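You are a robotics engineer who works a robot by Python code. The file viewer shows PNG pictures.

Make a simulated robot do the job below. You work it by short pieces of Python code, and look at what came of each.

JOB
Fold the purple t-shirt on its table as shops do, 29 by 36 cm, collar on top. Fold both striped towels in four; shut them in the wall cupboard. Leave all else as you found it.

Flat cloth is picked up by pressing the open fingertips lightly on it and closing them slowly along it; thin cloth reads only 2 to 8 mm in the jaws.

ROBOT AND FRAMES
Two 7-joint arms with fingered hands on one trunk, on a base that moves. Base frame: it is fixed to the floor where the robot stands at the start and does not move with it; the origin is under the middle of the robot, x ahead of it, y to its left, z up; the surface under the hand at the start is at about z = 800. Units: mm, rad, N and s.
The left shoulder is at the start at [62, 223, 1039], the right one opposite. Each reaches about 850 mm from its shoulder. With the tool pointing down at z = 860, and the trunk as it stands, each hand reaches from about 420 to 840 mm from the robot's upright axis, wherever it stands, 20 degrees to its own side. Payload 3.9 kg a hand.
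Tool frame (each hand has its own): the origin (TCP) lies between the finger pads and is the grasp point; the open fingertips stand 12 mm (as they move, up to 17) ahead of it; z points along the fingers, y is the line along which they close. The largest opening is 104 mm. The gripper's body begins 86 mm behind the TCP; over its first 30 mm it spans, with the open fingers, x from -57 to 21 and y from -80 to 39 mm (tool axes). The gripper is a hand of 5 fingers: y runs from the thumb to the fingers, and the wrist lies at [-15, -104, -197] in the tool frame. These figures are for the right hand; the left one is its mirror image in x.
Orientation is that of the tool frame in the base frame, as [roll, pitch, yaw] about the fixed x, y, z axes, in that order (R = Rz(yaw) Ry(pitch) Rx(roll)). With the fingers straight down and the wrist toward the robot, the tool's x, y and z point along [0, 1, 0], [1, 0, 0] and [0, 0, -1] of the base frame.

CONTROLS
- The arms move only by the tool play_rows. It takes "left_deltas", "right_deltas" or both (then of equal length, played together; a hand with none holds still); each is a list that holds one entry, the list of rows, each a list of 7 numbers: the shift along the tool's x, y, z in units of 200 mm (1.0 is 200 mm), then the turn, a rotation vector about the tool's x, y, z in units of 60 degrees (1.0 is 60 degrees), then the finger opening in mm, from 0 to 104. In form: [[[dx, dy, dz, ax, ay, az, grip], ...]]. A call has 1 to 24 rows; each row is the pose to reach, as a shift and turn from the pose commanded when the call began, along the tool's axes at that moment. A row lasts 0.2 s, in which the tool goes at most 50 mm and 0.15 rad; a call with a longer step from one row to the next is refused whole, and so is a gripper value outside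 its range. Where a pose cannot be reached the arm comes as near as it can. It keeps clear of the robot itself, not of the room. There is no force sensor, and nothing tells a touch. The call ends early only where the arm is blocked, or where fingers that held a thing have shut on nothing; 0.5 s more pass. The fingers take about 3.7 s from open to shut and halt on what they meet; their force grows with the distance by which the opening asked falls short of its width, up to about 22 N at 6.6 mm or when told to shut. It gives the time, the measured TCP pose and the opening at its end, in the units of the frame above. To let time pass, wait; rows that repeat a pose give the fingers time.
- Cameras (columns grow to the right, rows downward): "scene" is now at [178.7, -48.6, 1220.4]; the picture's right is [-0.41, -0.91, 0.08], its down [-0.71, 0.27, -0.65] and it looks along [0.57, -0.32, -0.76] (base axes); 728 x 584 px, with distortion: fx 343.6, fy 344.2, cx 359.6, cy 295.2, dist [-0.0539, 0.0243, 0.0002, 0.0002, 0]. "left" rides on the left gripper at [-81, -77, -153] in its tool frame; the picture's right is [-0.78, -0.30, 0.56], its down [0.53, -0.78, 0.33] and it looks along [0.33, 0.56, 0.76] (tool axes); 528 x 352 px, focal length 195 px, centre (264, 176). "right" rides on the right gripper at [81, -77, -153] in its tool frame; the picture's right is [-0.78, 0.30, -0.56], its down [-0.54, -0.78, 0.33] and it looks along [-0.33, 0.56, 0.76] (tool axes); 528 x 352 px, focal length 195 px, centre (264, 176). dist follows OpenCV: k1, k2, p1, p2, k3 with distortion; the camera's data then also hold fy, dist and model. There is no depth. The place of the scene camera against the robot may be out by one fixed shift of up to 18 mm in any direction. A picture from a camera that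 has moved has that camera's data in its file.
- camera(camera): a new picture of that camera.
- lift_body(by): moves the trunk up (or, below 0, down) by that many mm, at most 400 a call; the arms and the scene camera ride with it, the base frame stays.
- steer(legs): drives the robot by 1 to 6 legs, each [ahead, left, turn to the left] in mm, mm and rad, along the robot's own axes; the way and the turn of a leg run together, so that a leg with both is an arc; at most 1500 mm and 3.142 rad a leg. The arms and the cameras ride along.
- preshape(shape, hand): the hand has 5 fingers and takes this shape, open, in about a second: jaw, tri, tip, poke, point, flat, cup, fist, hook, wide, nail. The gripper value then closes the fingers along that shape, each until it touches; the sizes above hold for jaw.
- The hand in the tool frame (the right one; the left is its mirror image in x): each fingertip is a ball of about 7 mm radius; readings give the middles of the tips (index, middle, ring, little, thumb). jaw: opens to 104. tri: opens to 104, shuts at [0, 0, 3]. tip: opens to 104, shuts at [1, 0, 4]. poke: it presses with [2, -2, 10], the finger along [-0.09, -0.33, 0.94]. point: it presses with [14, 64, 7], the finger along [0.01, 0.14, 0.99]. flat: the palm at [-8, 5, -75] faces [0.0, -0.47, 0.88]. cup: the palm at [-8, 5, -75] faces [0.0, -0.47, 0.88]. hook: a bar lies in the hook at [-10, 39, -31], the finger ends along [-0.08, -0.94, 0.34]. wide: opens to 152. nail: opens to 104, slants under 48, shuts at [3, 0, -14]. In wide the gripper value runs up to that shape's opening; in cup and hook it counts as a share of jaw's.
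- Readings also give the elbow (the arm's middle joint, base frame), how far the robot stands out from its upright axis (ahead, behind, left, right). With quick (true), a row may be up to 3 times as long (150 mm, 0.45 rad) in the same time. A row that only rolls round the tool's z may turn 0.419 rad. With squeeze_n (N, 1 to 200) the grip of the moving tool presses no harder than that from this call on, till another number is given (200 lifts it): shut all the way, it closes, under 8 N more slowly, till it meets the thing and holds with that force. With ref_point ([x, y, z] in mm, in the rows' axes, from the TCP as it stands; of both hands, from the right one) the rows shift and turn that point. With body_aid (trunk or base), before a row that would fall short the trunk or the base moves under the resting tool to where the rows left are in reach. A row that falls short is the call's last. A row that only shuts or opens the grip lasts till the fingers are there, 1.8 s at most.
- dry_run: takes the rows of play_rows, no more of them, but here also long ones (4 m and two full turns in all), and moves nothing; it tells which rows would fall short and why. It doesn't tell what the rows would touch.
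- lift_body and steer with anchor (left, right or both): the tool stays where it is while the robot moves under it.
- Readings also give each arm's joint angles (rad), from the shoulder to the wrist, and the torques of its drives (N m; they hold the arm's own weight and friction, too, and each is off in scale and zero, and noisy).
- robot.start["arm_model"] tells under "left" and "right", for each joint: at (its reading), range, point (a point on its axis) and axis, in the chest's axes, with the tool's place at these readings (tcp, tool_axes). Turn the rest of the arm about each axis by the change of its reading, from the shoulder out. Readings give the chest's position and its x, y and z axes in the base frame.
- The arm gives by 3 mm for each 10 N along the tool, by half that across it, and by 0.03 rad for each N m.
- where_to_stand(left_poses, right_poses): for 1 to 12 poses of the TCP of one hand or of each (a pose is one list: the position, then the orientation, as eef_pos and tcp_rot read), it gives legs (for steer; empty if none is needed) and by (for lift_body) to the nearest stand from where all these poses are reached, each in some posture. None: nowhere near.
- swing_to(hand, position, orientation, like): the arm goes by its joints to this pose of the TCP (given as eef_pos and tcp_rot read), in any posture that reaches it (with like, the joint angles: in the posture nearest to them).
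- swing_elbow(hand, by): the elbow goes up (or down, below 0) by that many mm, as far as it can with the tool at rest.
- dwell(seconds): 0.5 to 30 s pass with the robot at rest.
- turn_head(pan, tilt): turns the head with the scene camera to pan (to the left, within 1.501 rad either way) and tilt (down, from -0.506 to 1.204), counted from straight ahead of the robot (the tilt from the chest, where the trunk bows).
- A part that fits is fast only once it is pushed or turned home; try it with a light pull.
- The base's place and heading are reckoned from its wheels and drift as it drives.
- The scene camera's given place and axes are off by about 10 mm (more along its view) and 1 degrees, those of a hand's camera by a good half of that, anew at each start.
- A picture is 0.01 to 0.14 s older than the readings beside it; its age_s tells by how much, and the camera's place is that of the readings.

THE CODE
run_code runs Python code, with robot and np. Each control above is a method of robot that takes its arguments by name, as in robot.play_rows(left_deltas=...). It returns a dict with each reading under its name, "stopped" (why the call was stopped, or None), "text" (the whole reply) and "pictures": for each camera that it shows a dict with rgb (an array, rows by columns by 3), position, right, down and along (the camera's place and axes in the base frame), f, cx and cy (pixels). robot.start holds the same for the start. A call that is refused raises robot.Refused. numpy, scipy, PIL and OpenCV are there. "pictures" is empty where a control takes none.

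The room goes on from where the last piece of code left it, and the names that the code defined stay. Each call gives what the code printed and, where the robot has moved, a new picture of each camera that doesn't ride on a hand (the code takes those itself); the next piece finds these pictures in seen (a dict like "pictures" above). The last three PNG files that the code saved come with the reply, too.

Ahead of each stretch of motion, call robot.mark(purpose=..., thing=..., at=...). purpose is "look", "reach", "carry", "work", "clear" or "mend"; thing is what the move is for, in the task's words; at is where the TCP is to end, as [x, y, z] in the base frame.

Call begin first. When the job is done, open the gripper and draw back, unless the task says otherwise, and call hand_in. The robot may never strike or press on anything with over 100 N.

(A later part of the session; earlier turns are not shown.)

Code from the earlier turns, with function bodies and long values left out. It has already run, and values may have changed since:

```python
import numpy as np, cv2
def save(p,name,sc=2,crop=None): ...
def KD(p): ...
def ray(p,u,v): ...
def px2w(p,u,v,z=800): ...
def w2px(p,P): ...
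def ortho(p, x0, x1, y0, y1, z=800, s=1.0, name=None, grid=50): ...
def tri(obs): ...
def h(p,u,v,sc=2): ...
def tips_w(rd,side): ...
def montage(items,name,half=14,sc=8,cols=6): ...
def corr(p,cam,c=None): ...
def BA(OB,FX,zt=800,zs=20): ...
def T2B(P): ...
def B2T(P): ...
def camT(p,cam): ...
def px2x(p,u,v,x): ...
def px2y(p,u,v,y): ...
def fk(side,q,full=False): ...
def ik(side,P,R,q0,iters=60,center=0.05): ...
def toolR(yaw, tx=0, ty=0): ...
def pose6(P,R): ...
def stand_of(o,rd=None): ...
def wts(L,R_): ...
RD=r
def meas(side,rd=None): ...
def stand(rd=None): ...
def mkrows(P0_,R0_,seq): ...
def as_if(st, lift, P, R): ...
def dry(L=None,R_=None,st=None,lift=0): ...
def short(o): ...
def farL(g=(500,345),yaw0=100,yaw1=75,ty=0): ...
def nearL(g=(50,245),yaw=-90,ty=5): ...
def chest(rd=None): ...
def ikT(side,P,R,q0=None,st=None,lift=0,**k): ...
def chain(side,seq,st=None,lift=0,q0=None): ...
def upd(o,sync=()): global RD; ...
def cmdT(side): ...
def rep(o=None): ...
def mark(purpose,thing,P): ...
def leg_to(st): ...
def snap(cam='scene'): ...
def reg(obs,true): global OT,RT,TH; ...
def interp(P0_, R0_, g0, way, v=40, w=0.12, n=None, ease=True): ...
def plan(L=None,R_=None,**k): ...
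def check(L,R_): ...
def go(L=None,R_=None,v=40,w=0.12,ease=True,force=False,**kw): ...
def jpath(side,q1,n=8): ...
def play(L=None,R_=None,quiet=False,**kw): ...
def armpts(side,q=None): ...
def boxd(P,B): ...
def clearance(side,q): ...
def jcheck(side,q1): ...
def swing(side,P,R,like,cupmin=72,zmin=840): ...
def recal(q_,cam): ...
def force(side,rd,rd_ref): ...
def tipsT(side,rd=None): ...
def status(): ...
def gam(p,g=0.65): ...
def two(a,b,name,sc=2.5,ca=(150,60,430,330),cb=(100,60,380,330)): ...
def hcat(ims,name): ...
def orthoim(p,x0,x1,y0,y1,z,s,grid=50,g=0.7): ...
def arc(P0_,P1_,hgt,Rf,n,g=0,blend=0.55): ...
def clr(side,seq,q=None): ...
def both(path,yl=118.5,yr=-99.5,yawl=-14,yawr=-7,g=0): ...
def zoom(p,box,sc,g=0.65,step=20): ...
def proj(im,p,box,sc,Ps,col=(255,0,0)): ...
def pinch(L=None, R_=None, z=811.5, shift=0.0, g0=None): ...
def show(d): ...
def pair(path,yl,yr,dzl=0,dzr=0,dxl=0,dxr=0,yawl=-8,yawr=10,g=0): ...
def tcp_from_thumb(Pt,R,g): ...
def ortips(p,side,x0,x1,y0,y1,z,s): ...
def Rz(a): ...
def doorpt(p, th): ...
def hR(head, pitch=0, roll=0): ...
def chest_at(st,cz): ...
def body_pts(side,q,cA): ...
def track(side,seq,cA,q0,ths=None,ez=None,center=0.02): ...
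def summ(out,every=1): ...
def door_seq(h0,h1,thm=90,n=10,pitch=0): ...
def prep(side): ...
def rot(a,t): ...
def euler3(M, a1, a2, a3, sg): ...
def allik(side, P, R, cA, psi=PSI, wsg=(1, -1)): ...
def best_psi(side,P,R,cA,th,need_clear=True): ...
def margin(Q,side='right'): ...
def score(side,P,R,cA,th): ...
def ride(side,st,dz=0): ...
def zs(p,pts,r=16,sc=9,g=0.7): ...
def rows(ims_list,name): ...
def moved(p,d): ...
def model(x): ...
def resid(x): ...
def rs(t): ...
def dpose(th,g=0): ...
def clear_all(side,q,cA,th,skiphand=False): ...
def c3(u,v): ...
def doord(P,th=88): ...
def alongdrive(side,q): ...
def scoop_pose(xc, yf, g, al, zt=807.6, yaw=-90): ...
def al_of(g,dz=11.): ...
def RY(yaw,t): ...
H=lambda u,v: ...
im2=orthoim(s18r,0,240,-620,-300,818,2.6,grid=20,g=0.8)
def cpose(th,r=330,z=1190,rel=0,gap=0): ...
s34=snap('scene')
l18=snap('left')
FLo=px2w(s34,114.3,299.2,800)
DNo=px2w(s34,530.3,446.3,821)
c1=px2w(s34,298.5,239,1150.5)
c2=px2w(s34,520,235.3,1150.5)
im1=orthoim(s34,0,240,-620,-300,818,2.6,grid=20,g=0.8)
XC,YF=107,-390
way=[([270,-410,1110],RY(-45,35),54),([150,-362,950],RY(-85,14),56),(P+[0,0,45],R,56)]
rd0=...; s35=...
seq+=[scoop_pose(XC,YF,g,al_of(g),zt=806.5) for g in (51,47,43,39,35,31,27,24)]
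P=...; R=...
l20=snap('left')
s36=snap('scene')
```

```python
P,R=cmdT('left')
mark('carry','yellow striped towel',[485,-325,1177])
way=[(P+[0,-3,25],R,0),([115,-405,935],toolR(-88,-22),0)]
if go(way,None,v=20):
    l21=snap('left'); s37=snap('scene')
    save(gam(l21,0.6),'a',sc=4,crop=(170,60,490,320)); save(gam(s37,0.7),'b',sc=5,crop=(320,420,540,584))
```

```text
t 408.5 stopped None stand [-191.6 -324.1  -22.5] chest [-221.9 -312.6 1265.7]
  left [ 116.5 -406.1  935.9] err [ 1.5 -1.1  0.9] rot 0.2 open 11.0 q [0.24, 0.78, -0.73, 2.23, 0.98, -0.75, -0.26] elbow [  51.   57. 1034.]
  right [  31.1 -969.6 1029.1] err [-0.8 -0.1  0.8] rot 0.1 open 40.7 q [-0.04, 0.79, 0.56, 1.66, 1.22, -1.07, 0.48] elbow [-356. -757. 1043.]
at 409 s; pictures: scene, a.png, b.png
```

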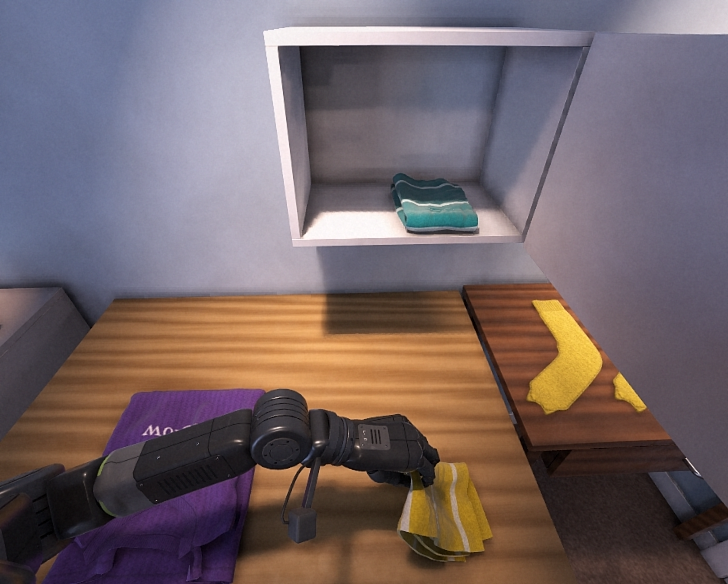

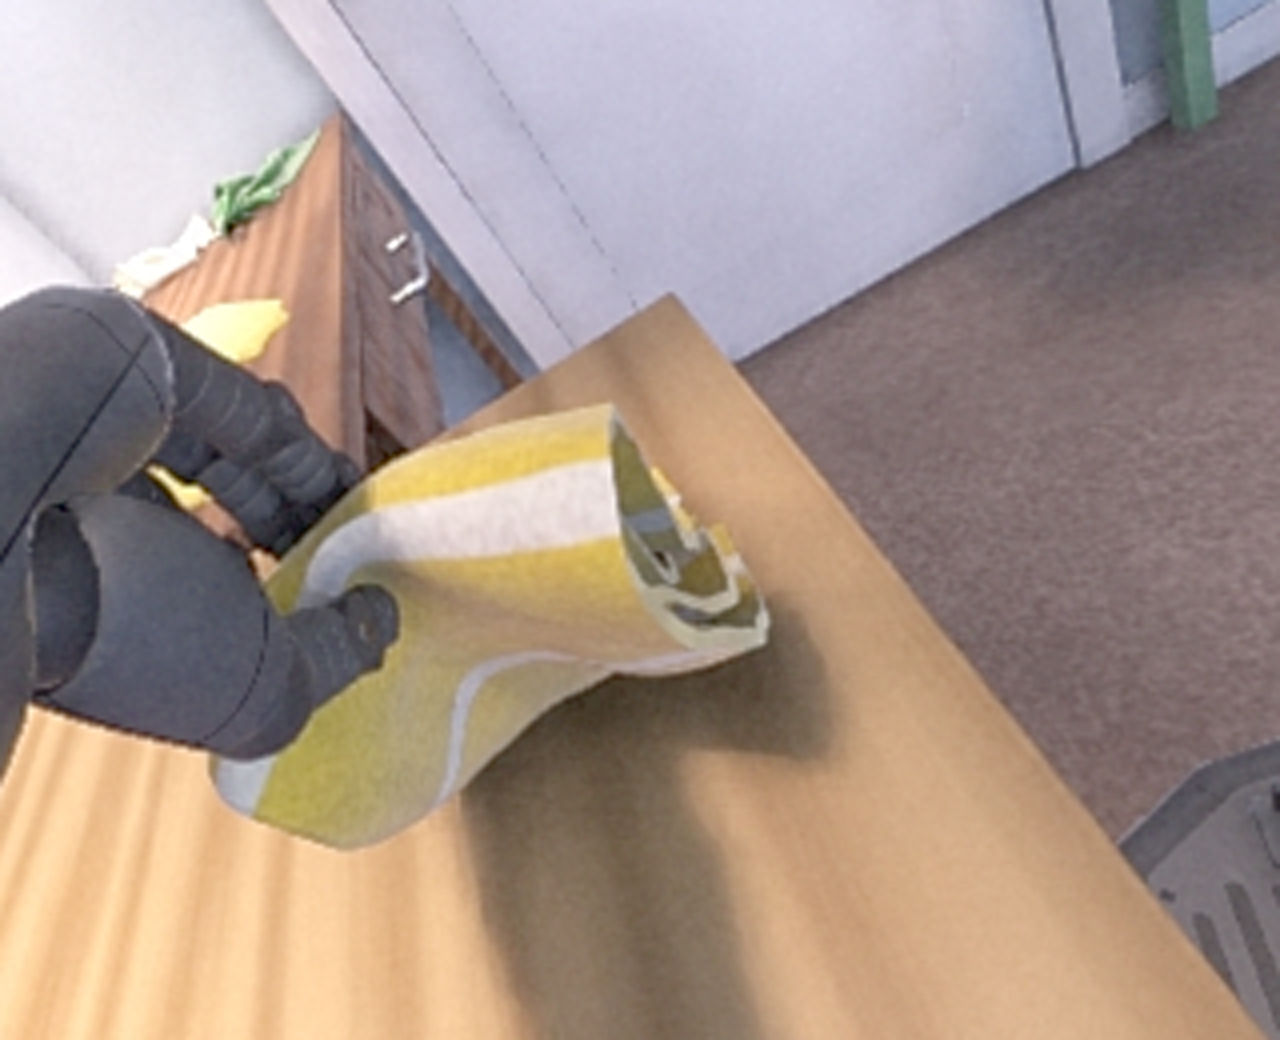

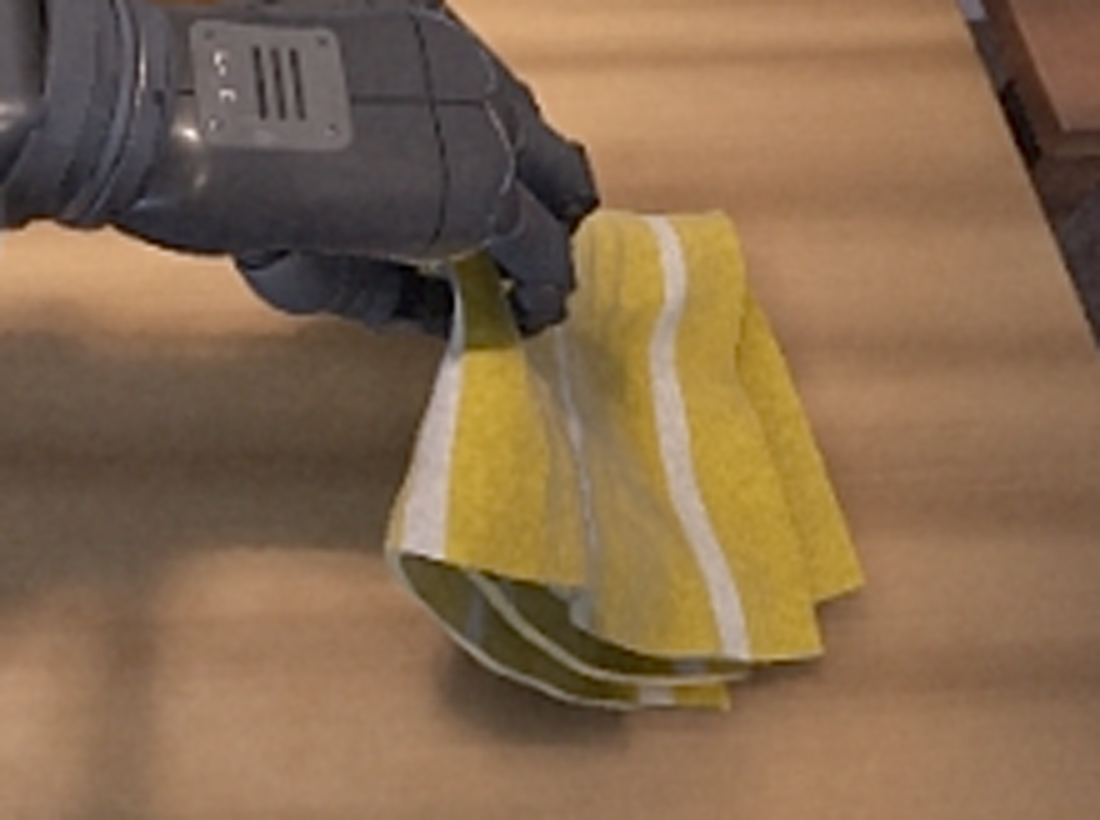

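```python
way=[([170,-420,1020],RY(-85,28),0),([280,-405,1100],RY(-70,36),0)]
way2=[([355,-375,1210],RY(-35,52),0),([385,-345,1320],RY(-5,64),0),([395,-335,1347],RY(0,67),0)]
a,_=plan(way+way2,None,v=28,w=0.10); print(check(a,None))
summ(track('left',a,chest(),RD['left_joint angles'],[87]*len(a)),3)
if go(way,None,v=26,w=0.10):
    l22=snap('left'); s38=snap('scene')
    save(gam(l22,0.6),'a',sc=4,crop=(170,90,490,352)); save(gam(s38,0.7),'b',sc=5,crop=(300,260,540,480))
```

```text
(True, 'every row is in reach')
[0.27, 0.77, -0.72, 2.24, 0.99, -0.78, -0.23] err 0 e [57.0, 53.0, 1035.0] door 220 cup 273 tab 140
[0.37, 0.77, -0.67, 2.24, 1.06, -0.8, -0.18] err 0 e [79.0, 44.0, 1045.0] door 197 cup 247 tab 155
[0.44, 0.79, -0.59, 2.21, 1.11, -0.79, -0.13] err 0 e [95.0, 42.0, 1057.0] door 195 cup 204 tab 167
[0.51, 0.8, -0.51, 2.13, 1.11, -0.77, -0.07] err 0 e [108.0, 40.0, 1068.0] door 211 cup 141 tab 178
[0.51, 0.74, -0.4, 2.16, 0.82, -0.8, 0.19] err 0 e [108.0, 27.0, 1059.0] door 230 cup 110 tab 169
[0.51, 0.6, -0.32, 2.23, 0.42, -0.95, 0.41] err 0 e [107.0, -11.0, 1036.0] door 247 cup 108 tab 146
[0.58, 0.45, -0.33, 2.26, 0.06, -1.12, 0.52] err 0 e [117.0, -61.0, 1027.0] door 244 cup 116 tab 137
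[0.68, 0.34, -0.39, 2.25, -0.25, -1.28, 0.55] err 0 e [134.0, -107.0, 1036.0] door 214 cup 113 tab 146
[0.79, 0.24, -0.43, 2.18, -0.49, -1.37, 0.53] err 0 e [148.0, -148.0, 1053.0] door 193 cup 104 tab 163
t 411.9 stopped None stand [-191.6 -324.1  -22.5] chest [-221.3 -312.4 1266.2]
  left [ 280.4 -405.7 1100.3] err [ 0.4 -0.7  0.3] rot 0.1 open 10.8 q [0.5, 0.77, -0.44, 2.12, 1.09, -0.8, -0.04] elbow [ 109.   33. 1064.]
  right [  31.6 -969.4 1029. ] err [-0.3  0.1  0.7] rot 0.1 open 40.7 q [-0.04, 0.79, 0.56, 1.66, 1.22, -1.07, 0.48] elbow [-356. -757. 1043.]
at 412 s; pictures: scene, a.png, b.png
```

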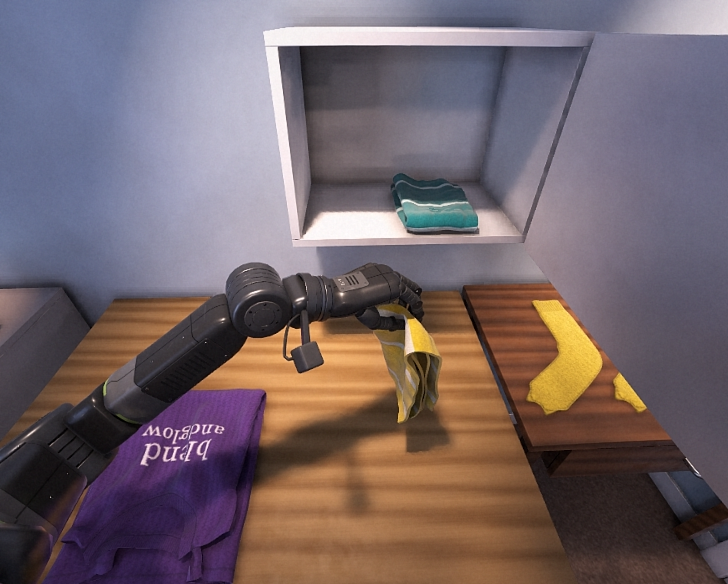

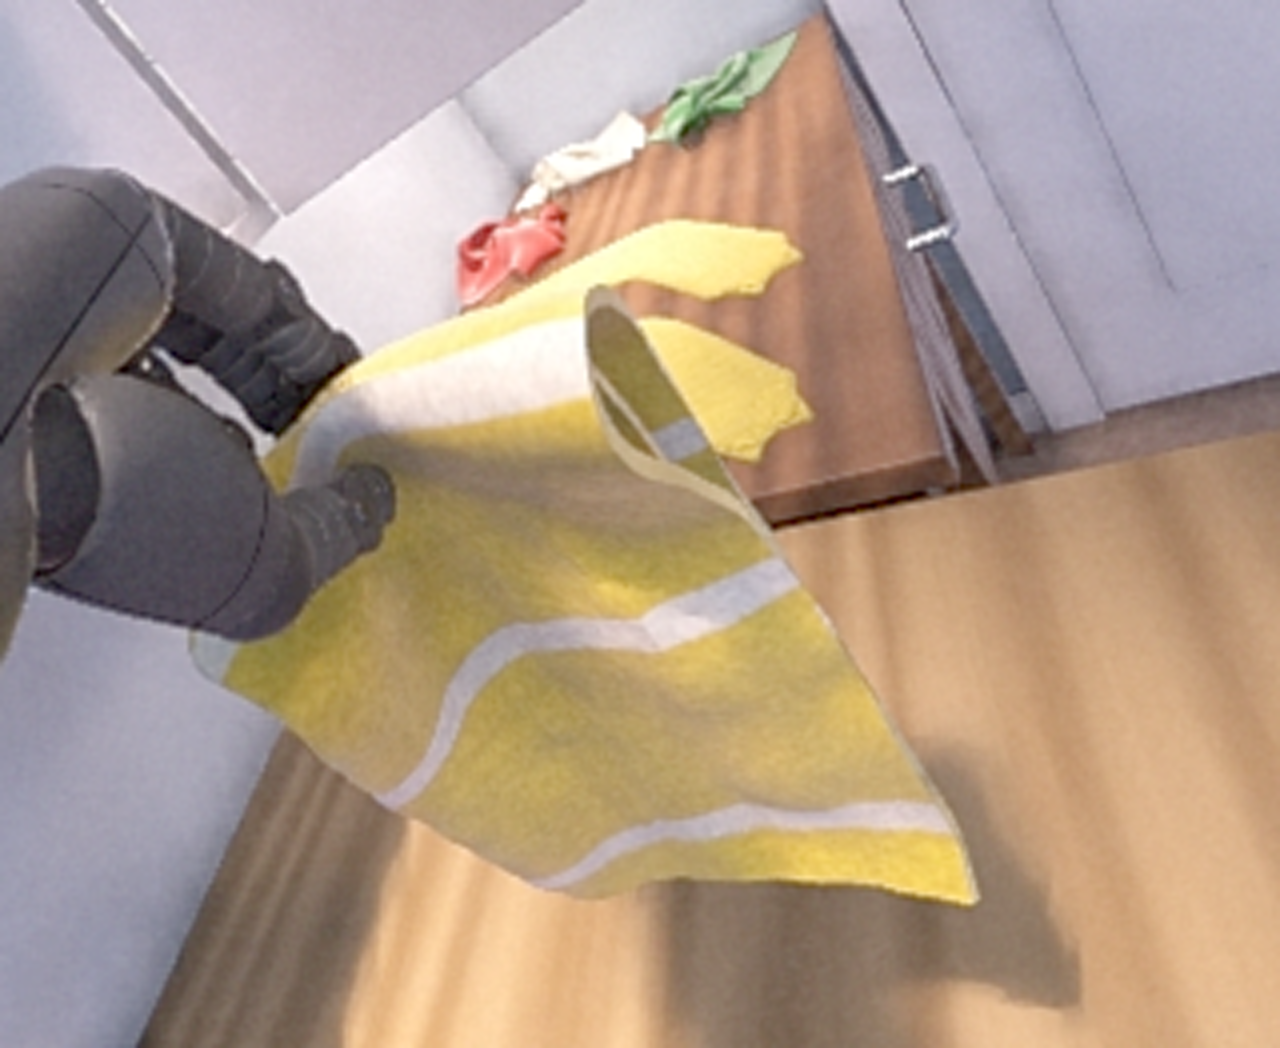

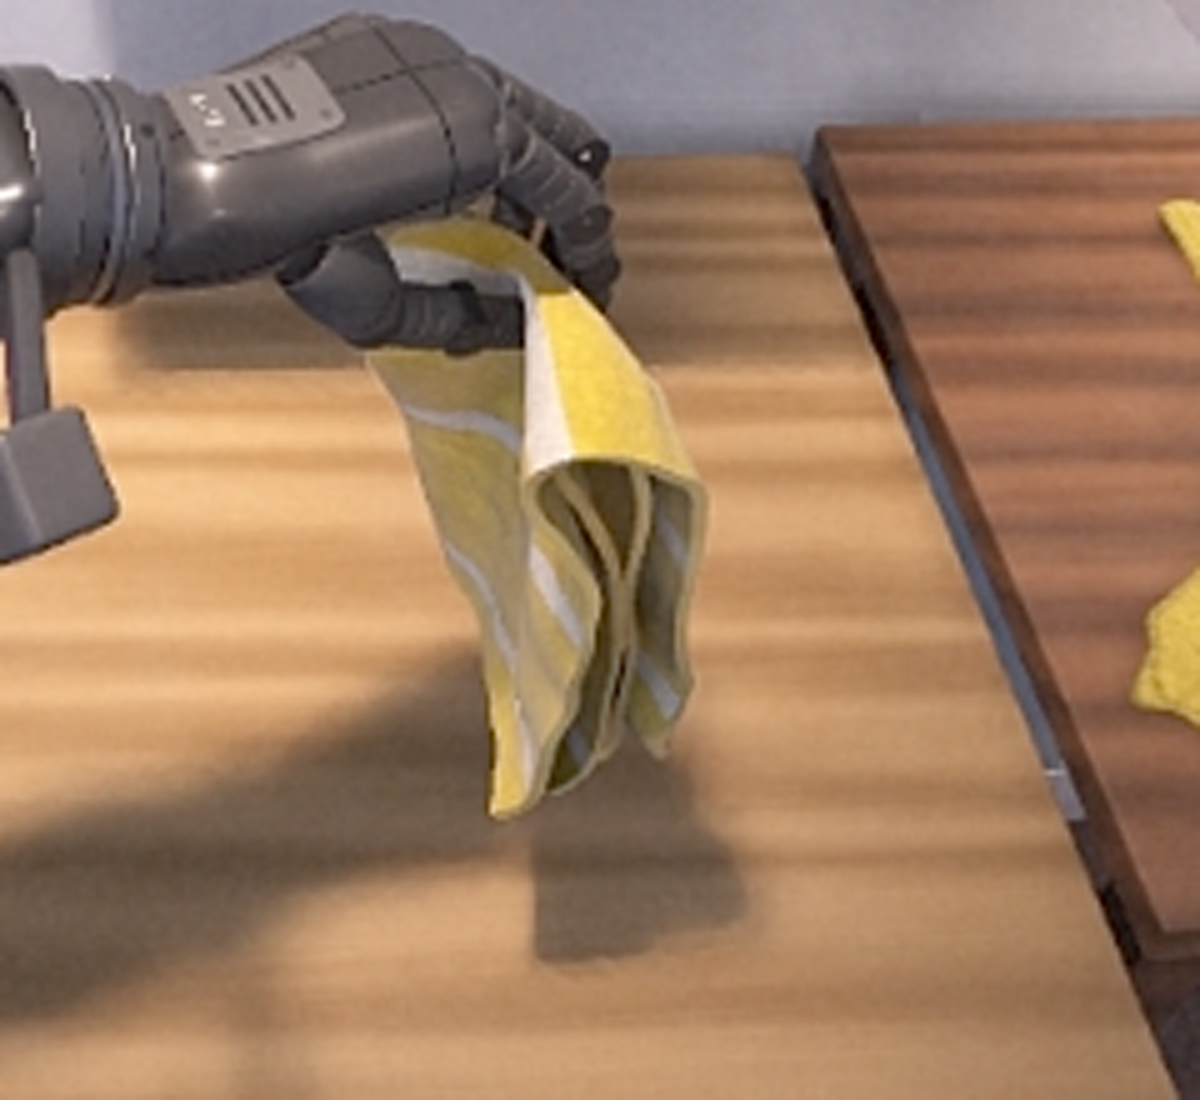

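```python
C=lambda p,u,v,sc,x0,y0:(p,x0+(u+0.5)/sc-0.5,y0+(v+0.5)/sc-0.5)
Pt,Rt=meas('left'); Dz=Rz(70)
for nm,a,b in [('near corner',(977,903),(497,818)),('3rd stripe',(950,818),(530,795)),('2nd stripe',(790,570),(585,640)),('mid stripe',(588,365),(545,470)),('far 2nd stripe left',(390,803),(405,408)),('far 3rd left',(545,885),(447,548))]:
    X,res=tri([C(l22,*a,4,170,90),C(s38,*b,5,300,260)]); print(nm,(Dz@(X-Pt)).round(),np.round(res,1))
print('teal')
for nm,a,b in [('ridge tail',(652,306),(328,188)),('nose L',(683,457),(378,628)),('nose R',(946,285),(943,618)),('2nd stripe ridge',(668,362),(365,402)),('3rd ridge',(655,320),(335,248)),('ridge2',(797,240),(700,272)),('tailR',(865,225),(780,280))]:
    X,res=tri([C(l18,*a,4,130,100),C(s35,*b,8,360,150)]); print(nm,X.round(),np.round(res,1))
print([px2w(*C(s35,u,v,8,360,150),1160).round() for u,v in [(248,285),(252,335),(292,490)]])
```

```text
near corner [ -31.  -64. -166.] [1.1 1.1]
3rd stripe [ -24.  -70. -146.] [0.7 0.7]
2nd stripe [-15. -73. -63.] [1.7 1.7]
mid stripe [-32. -67.  15.] [1.9 1.9]
far 2nd stripe left [-16.  50. -81.] [1.5 1.5]
far 3rd left [   9.   55. -175.] [3.6 3.6]
teal
ridge tail [ 664. -445. 1191.] [2.4 2.4]
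nose L [ 473. -432. 1158.] [1. 1.]
nose R [ 460. -560. 1164.] [0.4 0.4]
2nd stripe ridge [ 558. -442. 1176.] [3.1 3.1]
3rd ridge [ 632. -444. 1187.] [3. 3.]
ridge2 [ 625. -543. 1180.] [1.9 1.9]
tailR [ 705. -594. 1146.] [3.7 3.7]
[array([ 667., -423., 1160.]), array([ 632., -421., 1160.]), array([ 537., -420., 1160.])]
at 412 s; pictures: none, as the robot has not moved
```

```python
Y=-331
way2=[([355,-380,1215],RY(-35,53),0),([385,-352,1330],RY(-4,68),0),([398,-342,1358],RY(3,73),0)]
way3=[([480,-336,1359],RY(5,73),0),([682,Y,1358],RY(5,73),0)]
a,_=plan(way2+way3,None,v=28,w=0.10); print(check(a,None))
def wallclr(q):
    pts,r,e,w=body_pts('left',q,chest()); return round((boxd(pts,[np.array([451,-235,1134.]),np.array([725,-216,1456.])])-r).min())
out=track('left',a,chest(),RD['left_joint angles'],[87]*len(a)); summ(out,3); print([wallclr(o['q']) for o in out])
Q,ps=allik('left',*way3[-1][:2],chest(),psi=np.radians([0,20,40,60,80])); print([(round(p_),wallclr(q)) for q,p_ in zip(Q,ps) if q[5]<0])
if go(way2,None,v=28,w=0.10):
    l23=snap('left'); s39=snap('scene')
    save(gam(l23,0.6),'a',sc=2.5); save(gam(s39,0.7),'b',sc=4,crop=(240,20,560,290))
```

```text
(True, 'every row is in reach')
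[0.5, 0.75, -0.42, 2.13, 1.0, -0.8, 0.03] err 0 e [107.0, 30.0, 1060.0] door 221 cup 120 tab 170
[0.48, 0.68, -0.35, 2.18, 0.72, -0.85, 0.22] err 0 e [105.0, 13.0, 1046.0] door 232 cup 108 tab 156
[0.5, 0.57, -0.31, 2.23, 0.42, -0.95, 0.37] err 0 e [106.0, -20.0, 1030.0] door 243 cup 110 tab 140
[0.56, 0.43, -0.31, 2.26, 0.08, -1.09, 0.48] err 0 e [114.0, -67.0, 1022.0] door 243 cup 121 tab 132
[0.67, 0.3, -0.39, 2.24, -0.29, -1.23, 0.52] err 0 e [130.0, -119.0, 1031.0] door 208 cup 118 tab 141
[0.81, 0.19, -0.45, 2.13, -0.65, -1.3, 0.55] err 0 e [148.0, -165.0, 1055.0] door 178 cup 94 tab 165
[0.88, 0.21, -0.43, 1.92, -0.75, -1.18, 0.65] err 0 e [164.0, -165.0, 1076.0] door 175 cup 41 tab 186
[0.98, 0.25, -0.42, 1.63, -0.75, -1.02, 0.8] err 0 e [183.0, -160.0, 1104.0] door 180 cup 12 tab 214
[1.09, 0.26, -0.43, 1.34, -0.78, -0.87, 0.95] err 0 e [199.0, -162.0, 1136.0] door 186 cup 12 tab 246
[1.23, 0.24, -0.47, 1.01, -0.88, -0.72, 1.15] err 0 e [212.0, -174.0, 1176.0] door 193 cup 12 tab 286
[159, 154, 149, 145, 141, 137, 131, 126, 122, 120, 118, 117, 116, 115, 113, 109, 103, 88, 69, 54, 48, 47, 46, 46, 45, 45, 44, 44, 42, 36]
[(0, 44), (20, 39), (40, 34), (60, 29), (80, 27)]
t 419.1 stopped None stand [-191.6 -324.1  -22.5] chest [-221.1 -313.5 1265.8]
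  left [ 398.3 -341.7 1358.5] err [0.3 0.3 0.5] rot 0.2 open 8.5 q [0.87, 0.24, -0.5, 2.08, -0.73, -1.32, 0.62] elbow [ 164. -157. 1073.]
  right [  31.9 -969.7 1028.7] err [ 0.  -0.2  0.4] rot 0.1 open 40.7 q [-0.04, 0.79, 0.56, 1.66, 1.21, -1.07, 0.48] elbow [-356. -757. 1043.]
at 419 s; pictures: scene, a.png, b.png
```

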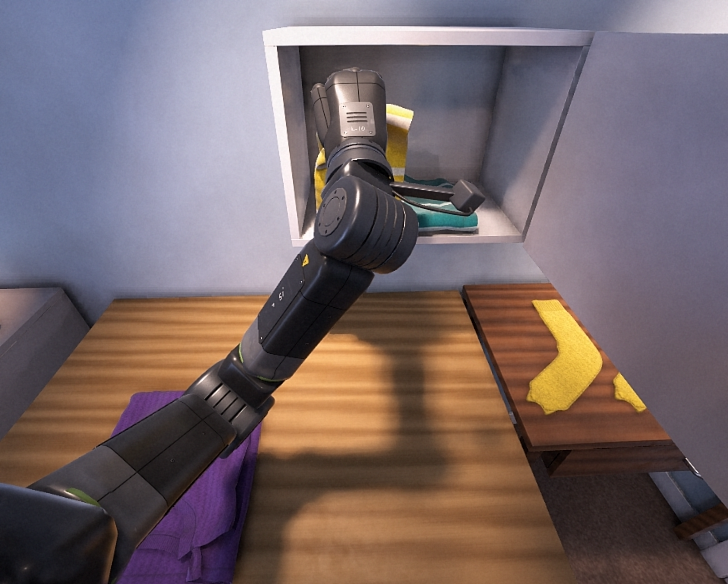

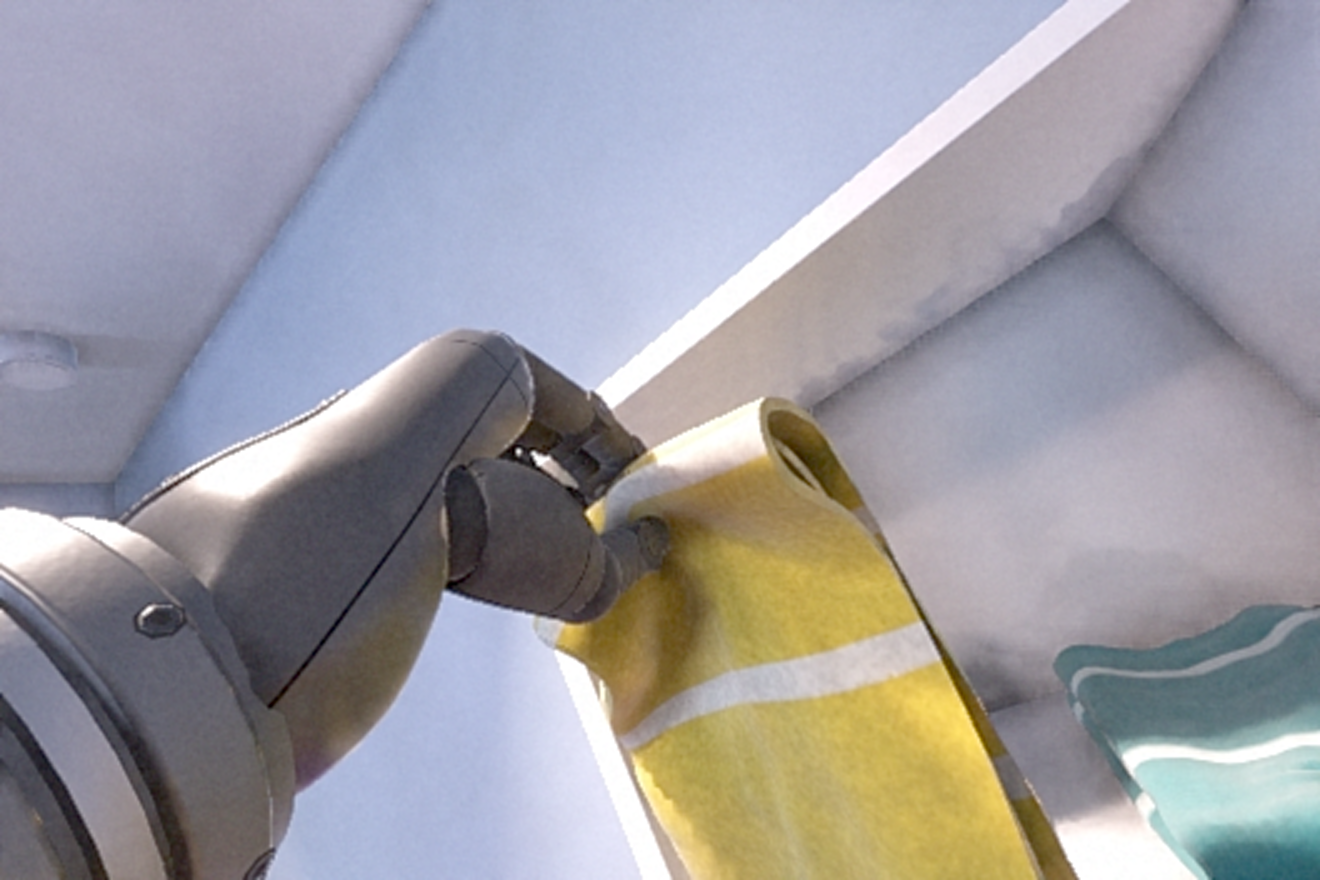

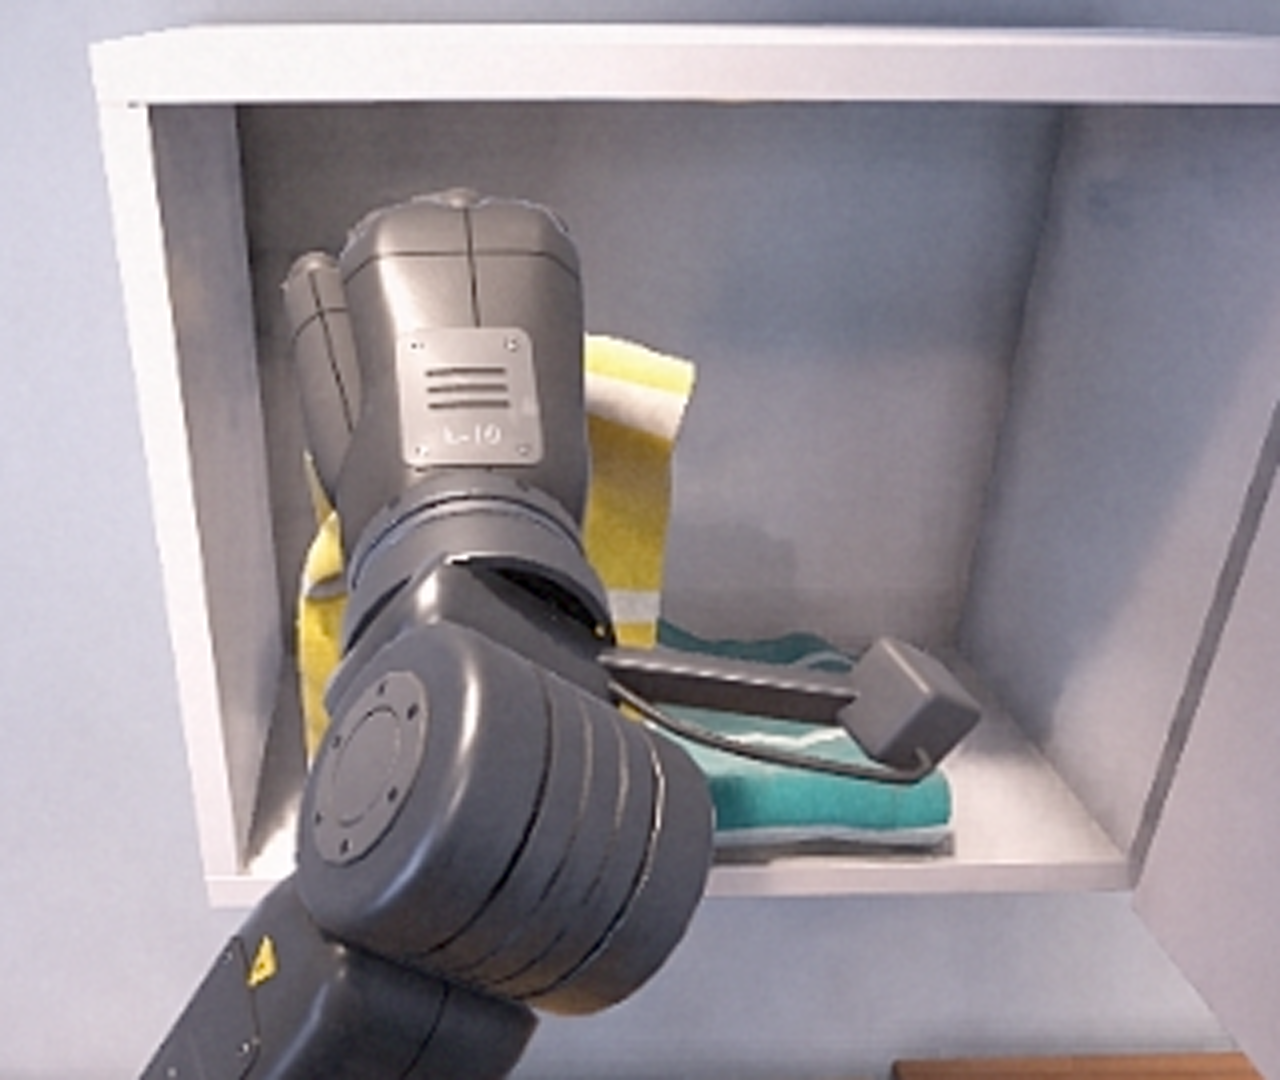

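```python
print([px2x(*C(s39,457,188,4,240,20),x).round() for x in (320,340,360)], px2x(*C(s39,300,620,4,240,20),400).round(), px2x(*C(s39,660,605,4,240,20),395).round())
Y=-324
kn=px2x(*C(s39,457,188,4,240,20),345)[2]
way3=[([470,-327,1358],RY(5,73),0),([681,Y,1357],RY(5,73),0)]
if kn<1428 and go(way3,None,v=24,w=0.10):
    print(wallclr(RD['left_joint angles']))
    l24=snap('left'); s40=snap('scene')
    save(gam(l24,0.6),'a',sc=2.5); save(gam(s40,0.7),'b',sc=4,crop=(240,20,560,290))
```

```text
[array([ 320., -334., 1427.]), array([ 340., -335., 1425.]), array([ 360., -335., 1423.])] [ 400. -278. 1287.] [ 395. -407. 1291.]
t 425.3 stopped None stand [-191.6 -324.1  -22.5] chest [-220.1 -313.4 1266. ]
  left [ 681.6 -323.4 1356.6] err [ 0.6  0.6 -0.4] rot 0.1 open 8.5 q [1.31, 0.21, -0.43, 0.78, -1.02, -0.6, 1.29] elbow [ 216. -187. 1202.]
  right [  32.2 -969.8 1028.7] err [ 0.3 -0.2  0.4] rot 0.1 open 40.7 q [-0.04, 0.79, 0.56, 1.66, 1.21, -1.07, 0.48] elbow [-356. -756. 1043.]
29
at 425 s; pictures: scene, a.png, b.png
```

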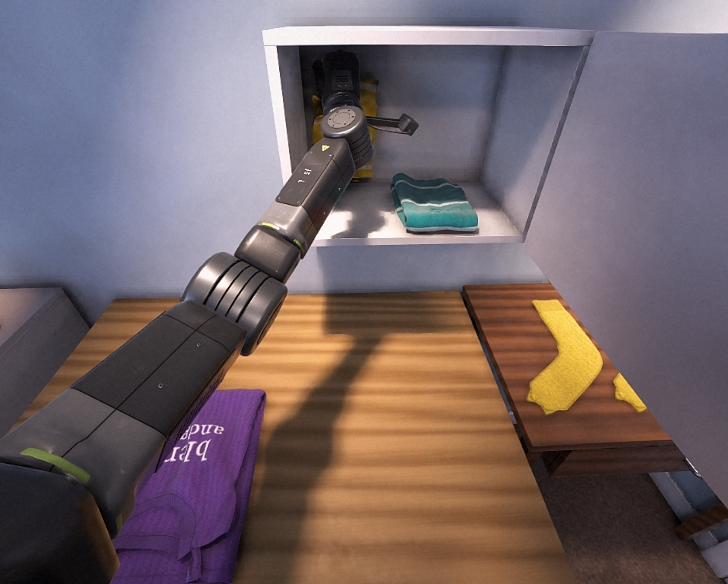

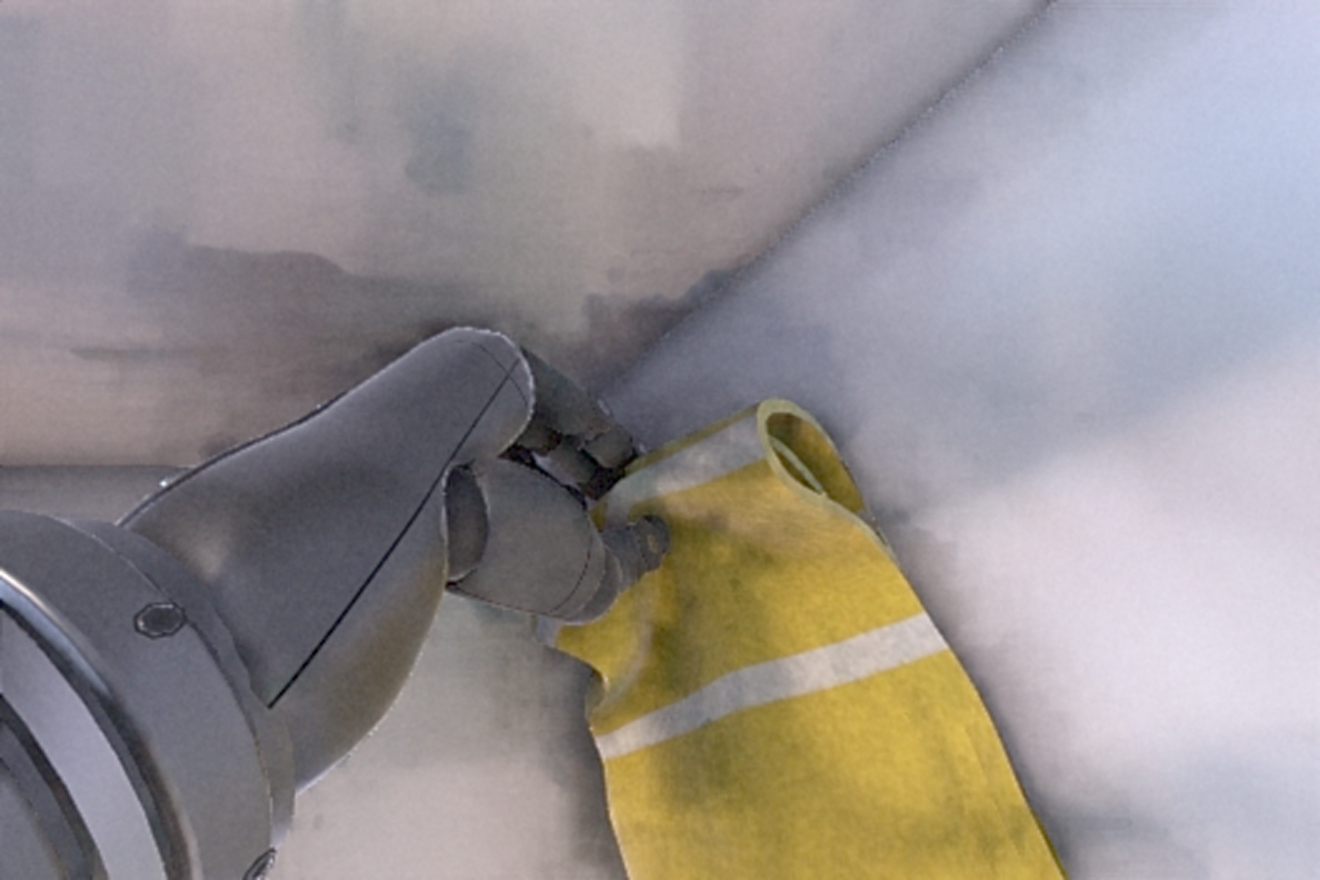

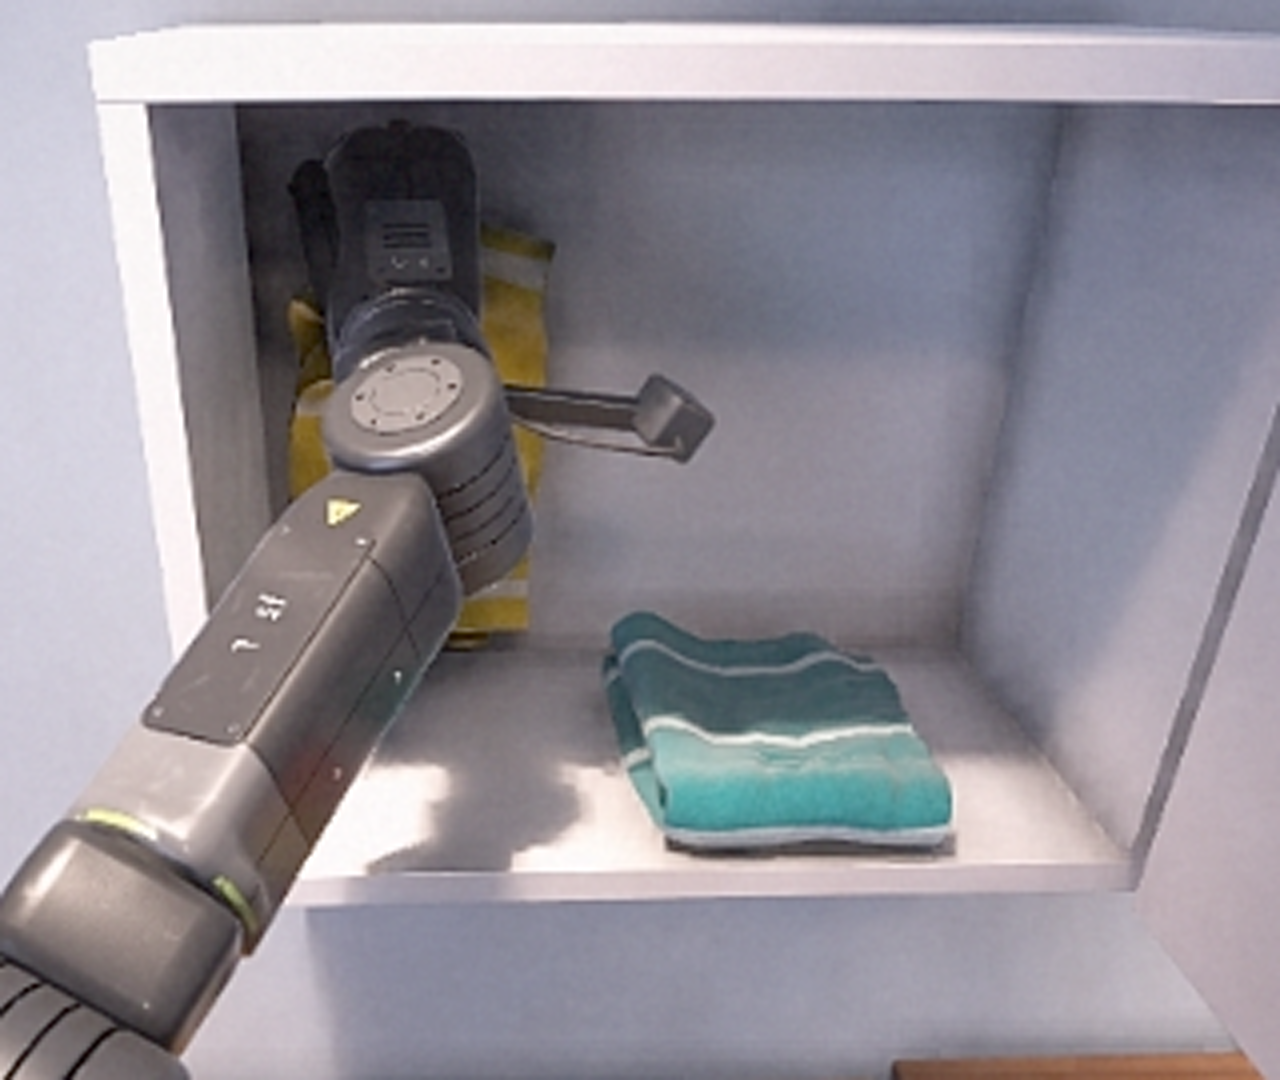

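```python
way=[([678,-325,1345],RY(5,73),0),([663,-326,1329],RY(5,71),0),([648,-327,1307],RY(4,69),0),([613,-329,1269],RY(3,65),0),([568,-330,1228],RY(2,60),0),([524,-330,1195],RY(1,56),0),([494,-330,1179],RY(0,54),0)]
a,_=plan(way,None,v=15,w=0.10); print(len(a))
out=track('left',a,chest(),RD['left_joint angles'],[87]*len(a)); summ(out,4); print([wallclr(o['q']) for o in out])
if go(way,None,v=15,w=0.10):
    print(tipsT('left').round(1))
    l25=snap('left'); s41=snap('scene')
    save(gam(l25,0.7),'a',sc=2.5); save(gam(s41,0.6),'b',sc=7,crop=(280,140,490,270))
```

```text
22
[1.29, 0.21, -0.44, 0.8, -1.04, -0.61, 1.32] err 0 e [216.0, -187.0, 1195.0] door 209 cup 23 tab 305
[1.17, 0.25, -0.46, 1.02, -0.86, -0.71, 1.16] err 0 e [208.0, -169.0, 1159.0] door 201 cup 40 tab 269
[1.04, 0.3, -0.48, 1.24, -0.72, -0.82, 1.05] err 0 e [196.0, -147.0, 1123.0] door 196 cup 40 tab 233
[0.92, 0.34, -0.49, 1.46, -0.61, -0.96, 0.97] err 0 e [179.0, -127.0, 1091.0] door 195 cup 40 tab 201
[0.81, 0.36, -0.49, 1.63, -0.56, -1.07, 0.92] err 0 e [161.0, -112.0, 1065.0] door 195 cup 38 tab 175
[0.72, 0.37, -0.48, 1.77, -0.53, -1.15, 0.88] err 0 e [144.0, -103.0, 1045.0] door 197 cup 27 tab 155
[32, 34, 37, 39, 39, 39, 39, 39, 39, 39, 39, 39, 39, 39, 38, 38, 38, 37, 37, 38, 38, 38]
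t 430.6 stopped None stand [-191.6 -324.1  -22.5] chest [-221.1 -313.1 1265.9]
  left [ 493.9 -328.9 1179.2] err [-0.1  1.1  0.2] rot 0.2 open 8.1 q [0.67, 0.31, -0.4, 1.81, -0.55, -1.13, 0.8] elbow [ 130. -115. 1031.]
  right [  31.8 -969.7 1028.8] err [-0.  -0.2  0.5] rot 0.1 open 40.7 q [-0.04, 0.79, 0.56, 1.66, 1.21, -1.07, 0.48] elbow [-356. -757. 1043.]
[[ 506.3 -333.4 1189.2]
 [ 506.2 -318.2 1186.8]
 [ 499.1 -302.3 1185. ]
 [ 488.8 -286.7 1193.1]
 [ 491.  -328.8 1173.9]]
at 431 s; pictures: scene, a.png, b.png
```

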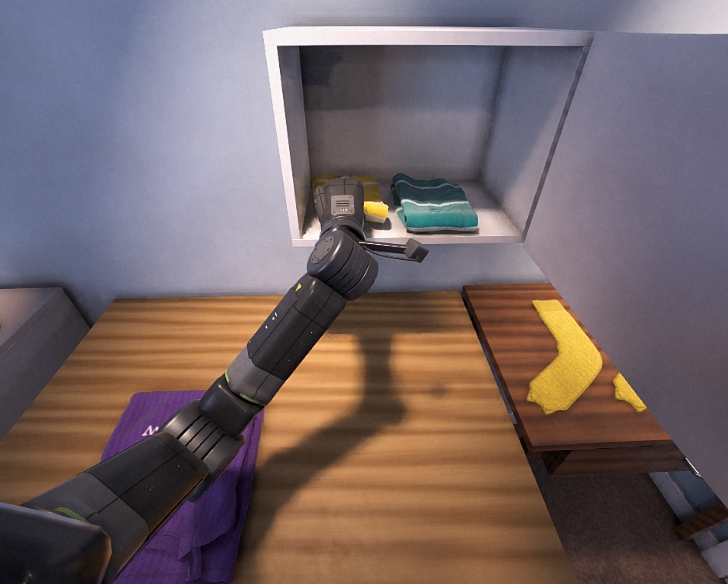

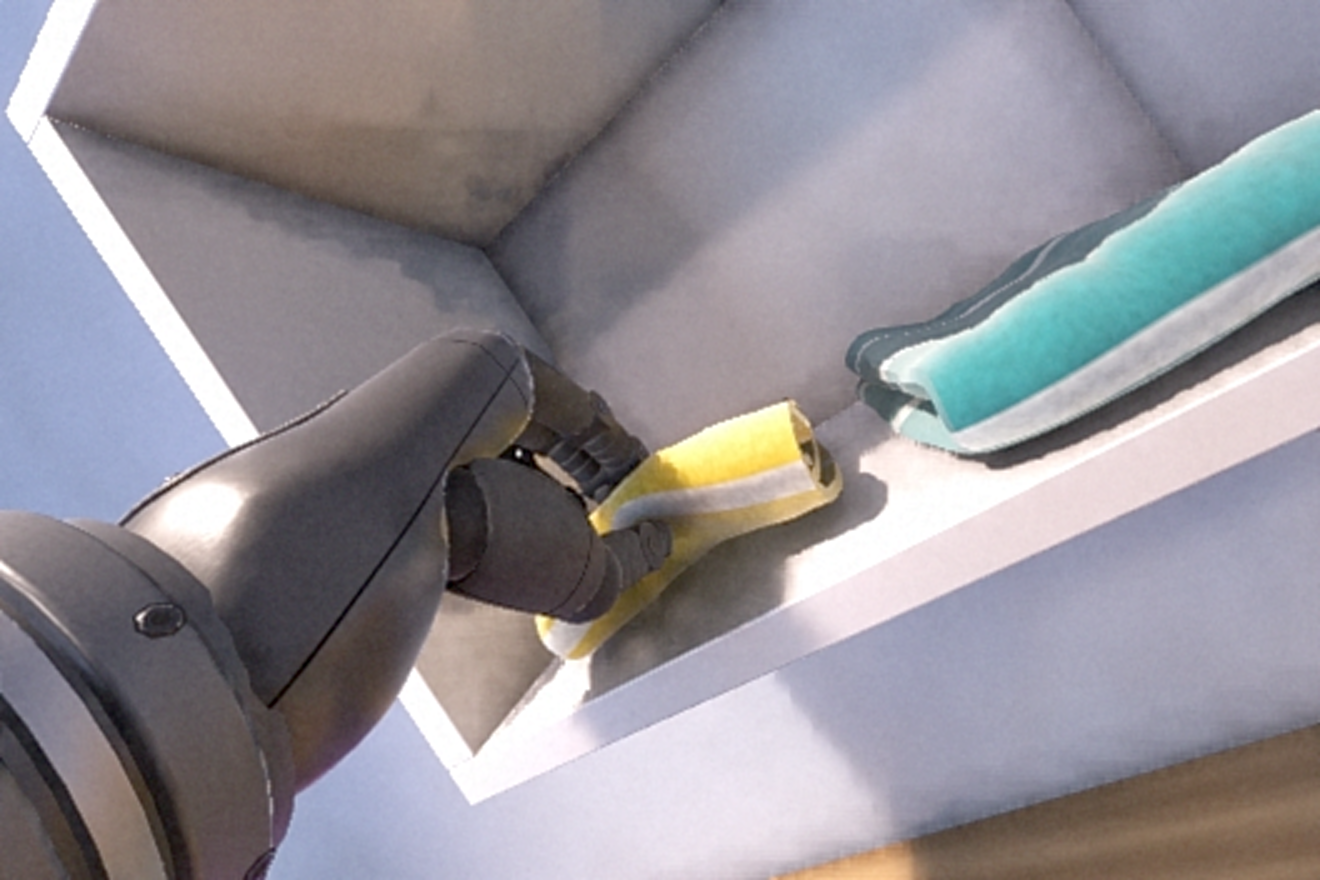

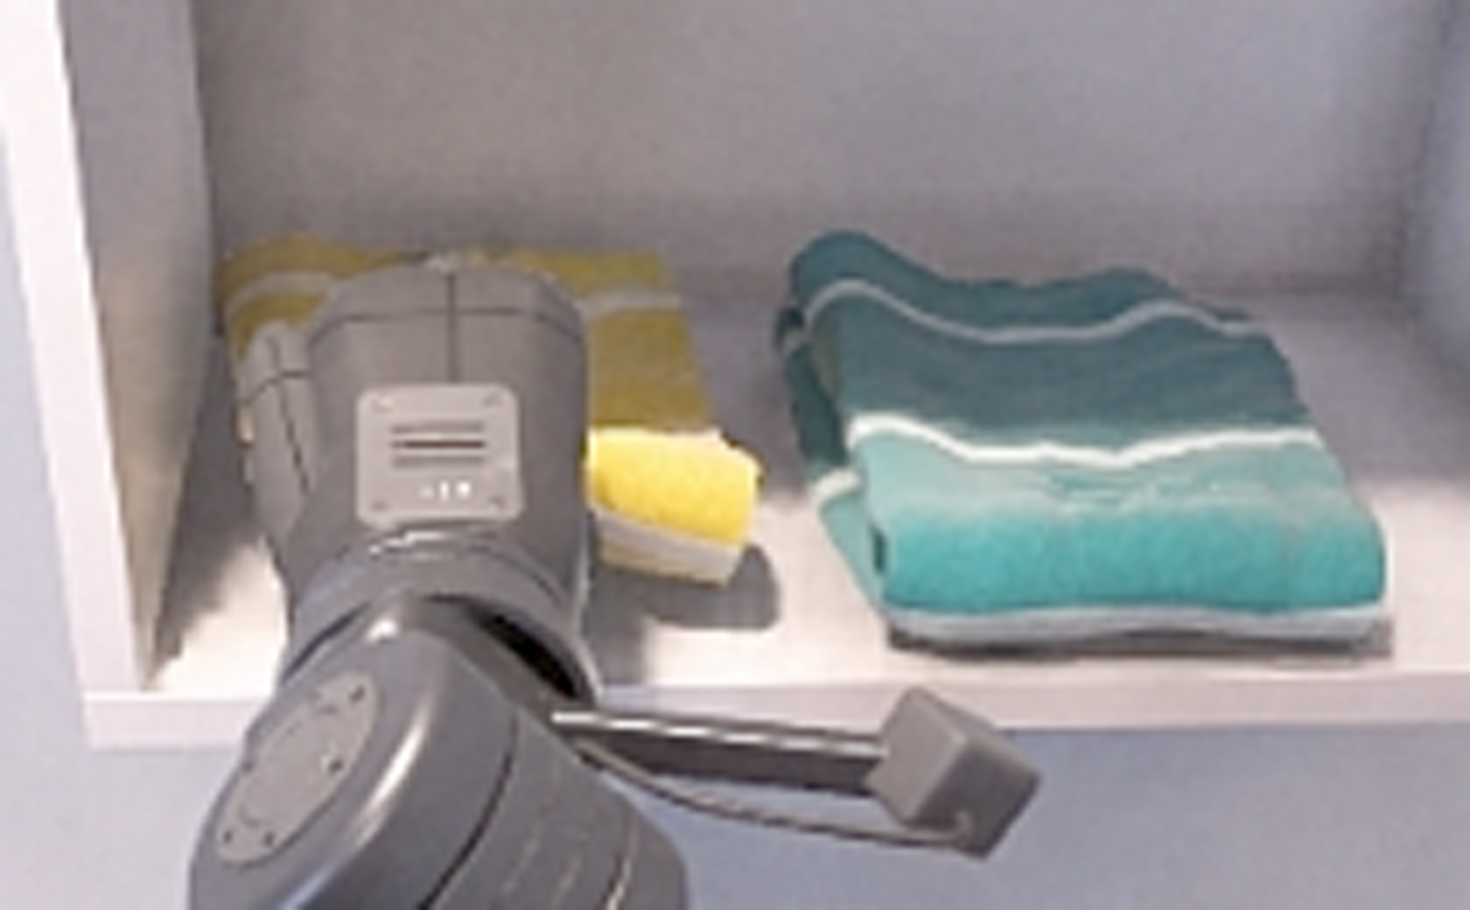

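```python
R=RY(0,54); Y=-331
seq=[([491,Y,1178],R,0),([488,Y,1177],R,0),([487,Y,1177],R,0)]
play(seq,None,quiet=True)
mark('clear','yellow striped towel',[345,-270,1120])
seq=[([487,Y,1177],R,14),([487,Y,1177.5],R,21),([487,Y,1178],R,28),([487,Y,1179],R,34),([486,Y,1180],R,38),([483,Y,1181],R,40)]
seq+=interp(np.array([483,Y,1181.]),R,40,[([447,Y,1181],R,40),([395,-322,1174],RY(-8,50),44)],v=16)
print(check(seq,None))
if play(seq,None,quiet=True):
    l26=snap('left')
    go([([345,-250,1085],RY(-30,35),44)],None,v=35)
    l27=snap('left'); s42=snap('scene')
    save(gam(l26,0.7),'a',sc=4,crop=(150,40,528,300)); save(gam(s42,0.6),'b',sc=8,crop=(290,150,490,260))
```

```text
(True, 'every row is in reach')
t 438.3 stopped None stand [-191.6 -324.1  -22.5] chest [-221.7 -311.9 1266.2]
  left [ 345.5 -249.9 1085.8] err [0.5 0.1 0.8] rot 0.3 open 43.5 q [0.09, 0.85, -0.07, 2.31, 0.39, -0.96, 0.58] elbow [  32.   91. 1053.]
  right [  31.2 -969.1 1029.4] err [-0.7  0.4  1.1] rot 0.1 open 40.7 q [-0.04, 0.79, 0.56, 1.66, 1.22, -1.07, 0.48] elbow [-356. -757. 1043.]
at 438 s; pictures: scene, a.png, b.png
```

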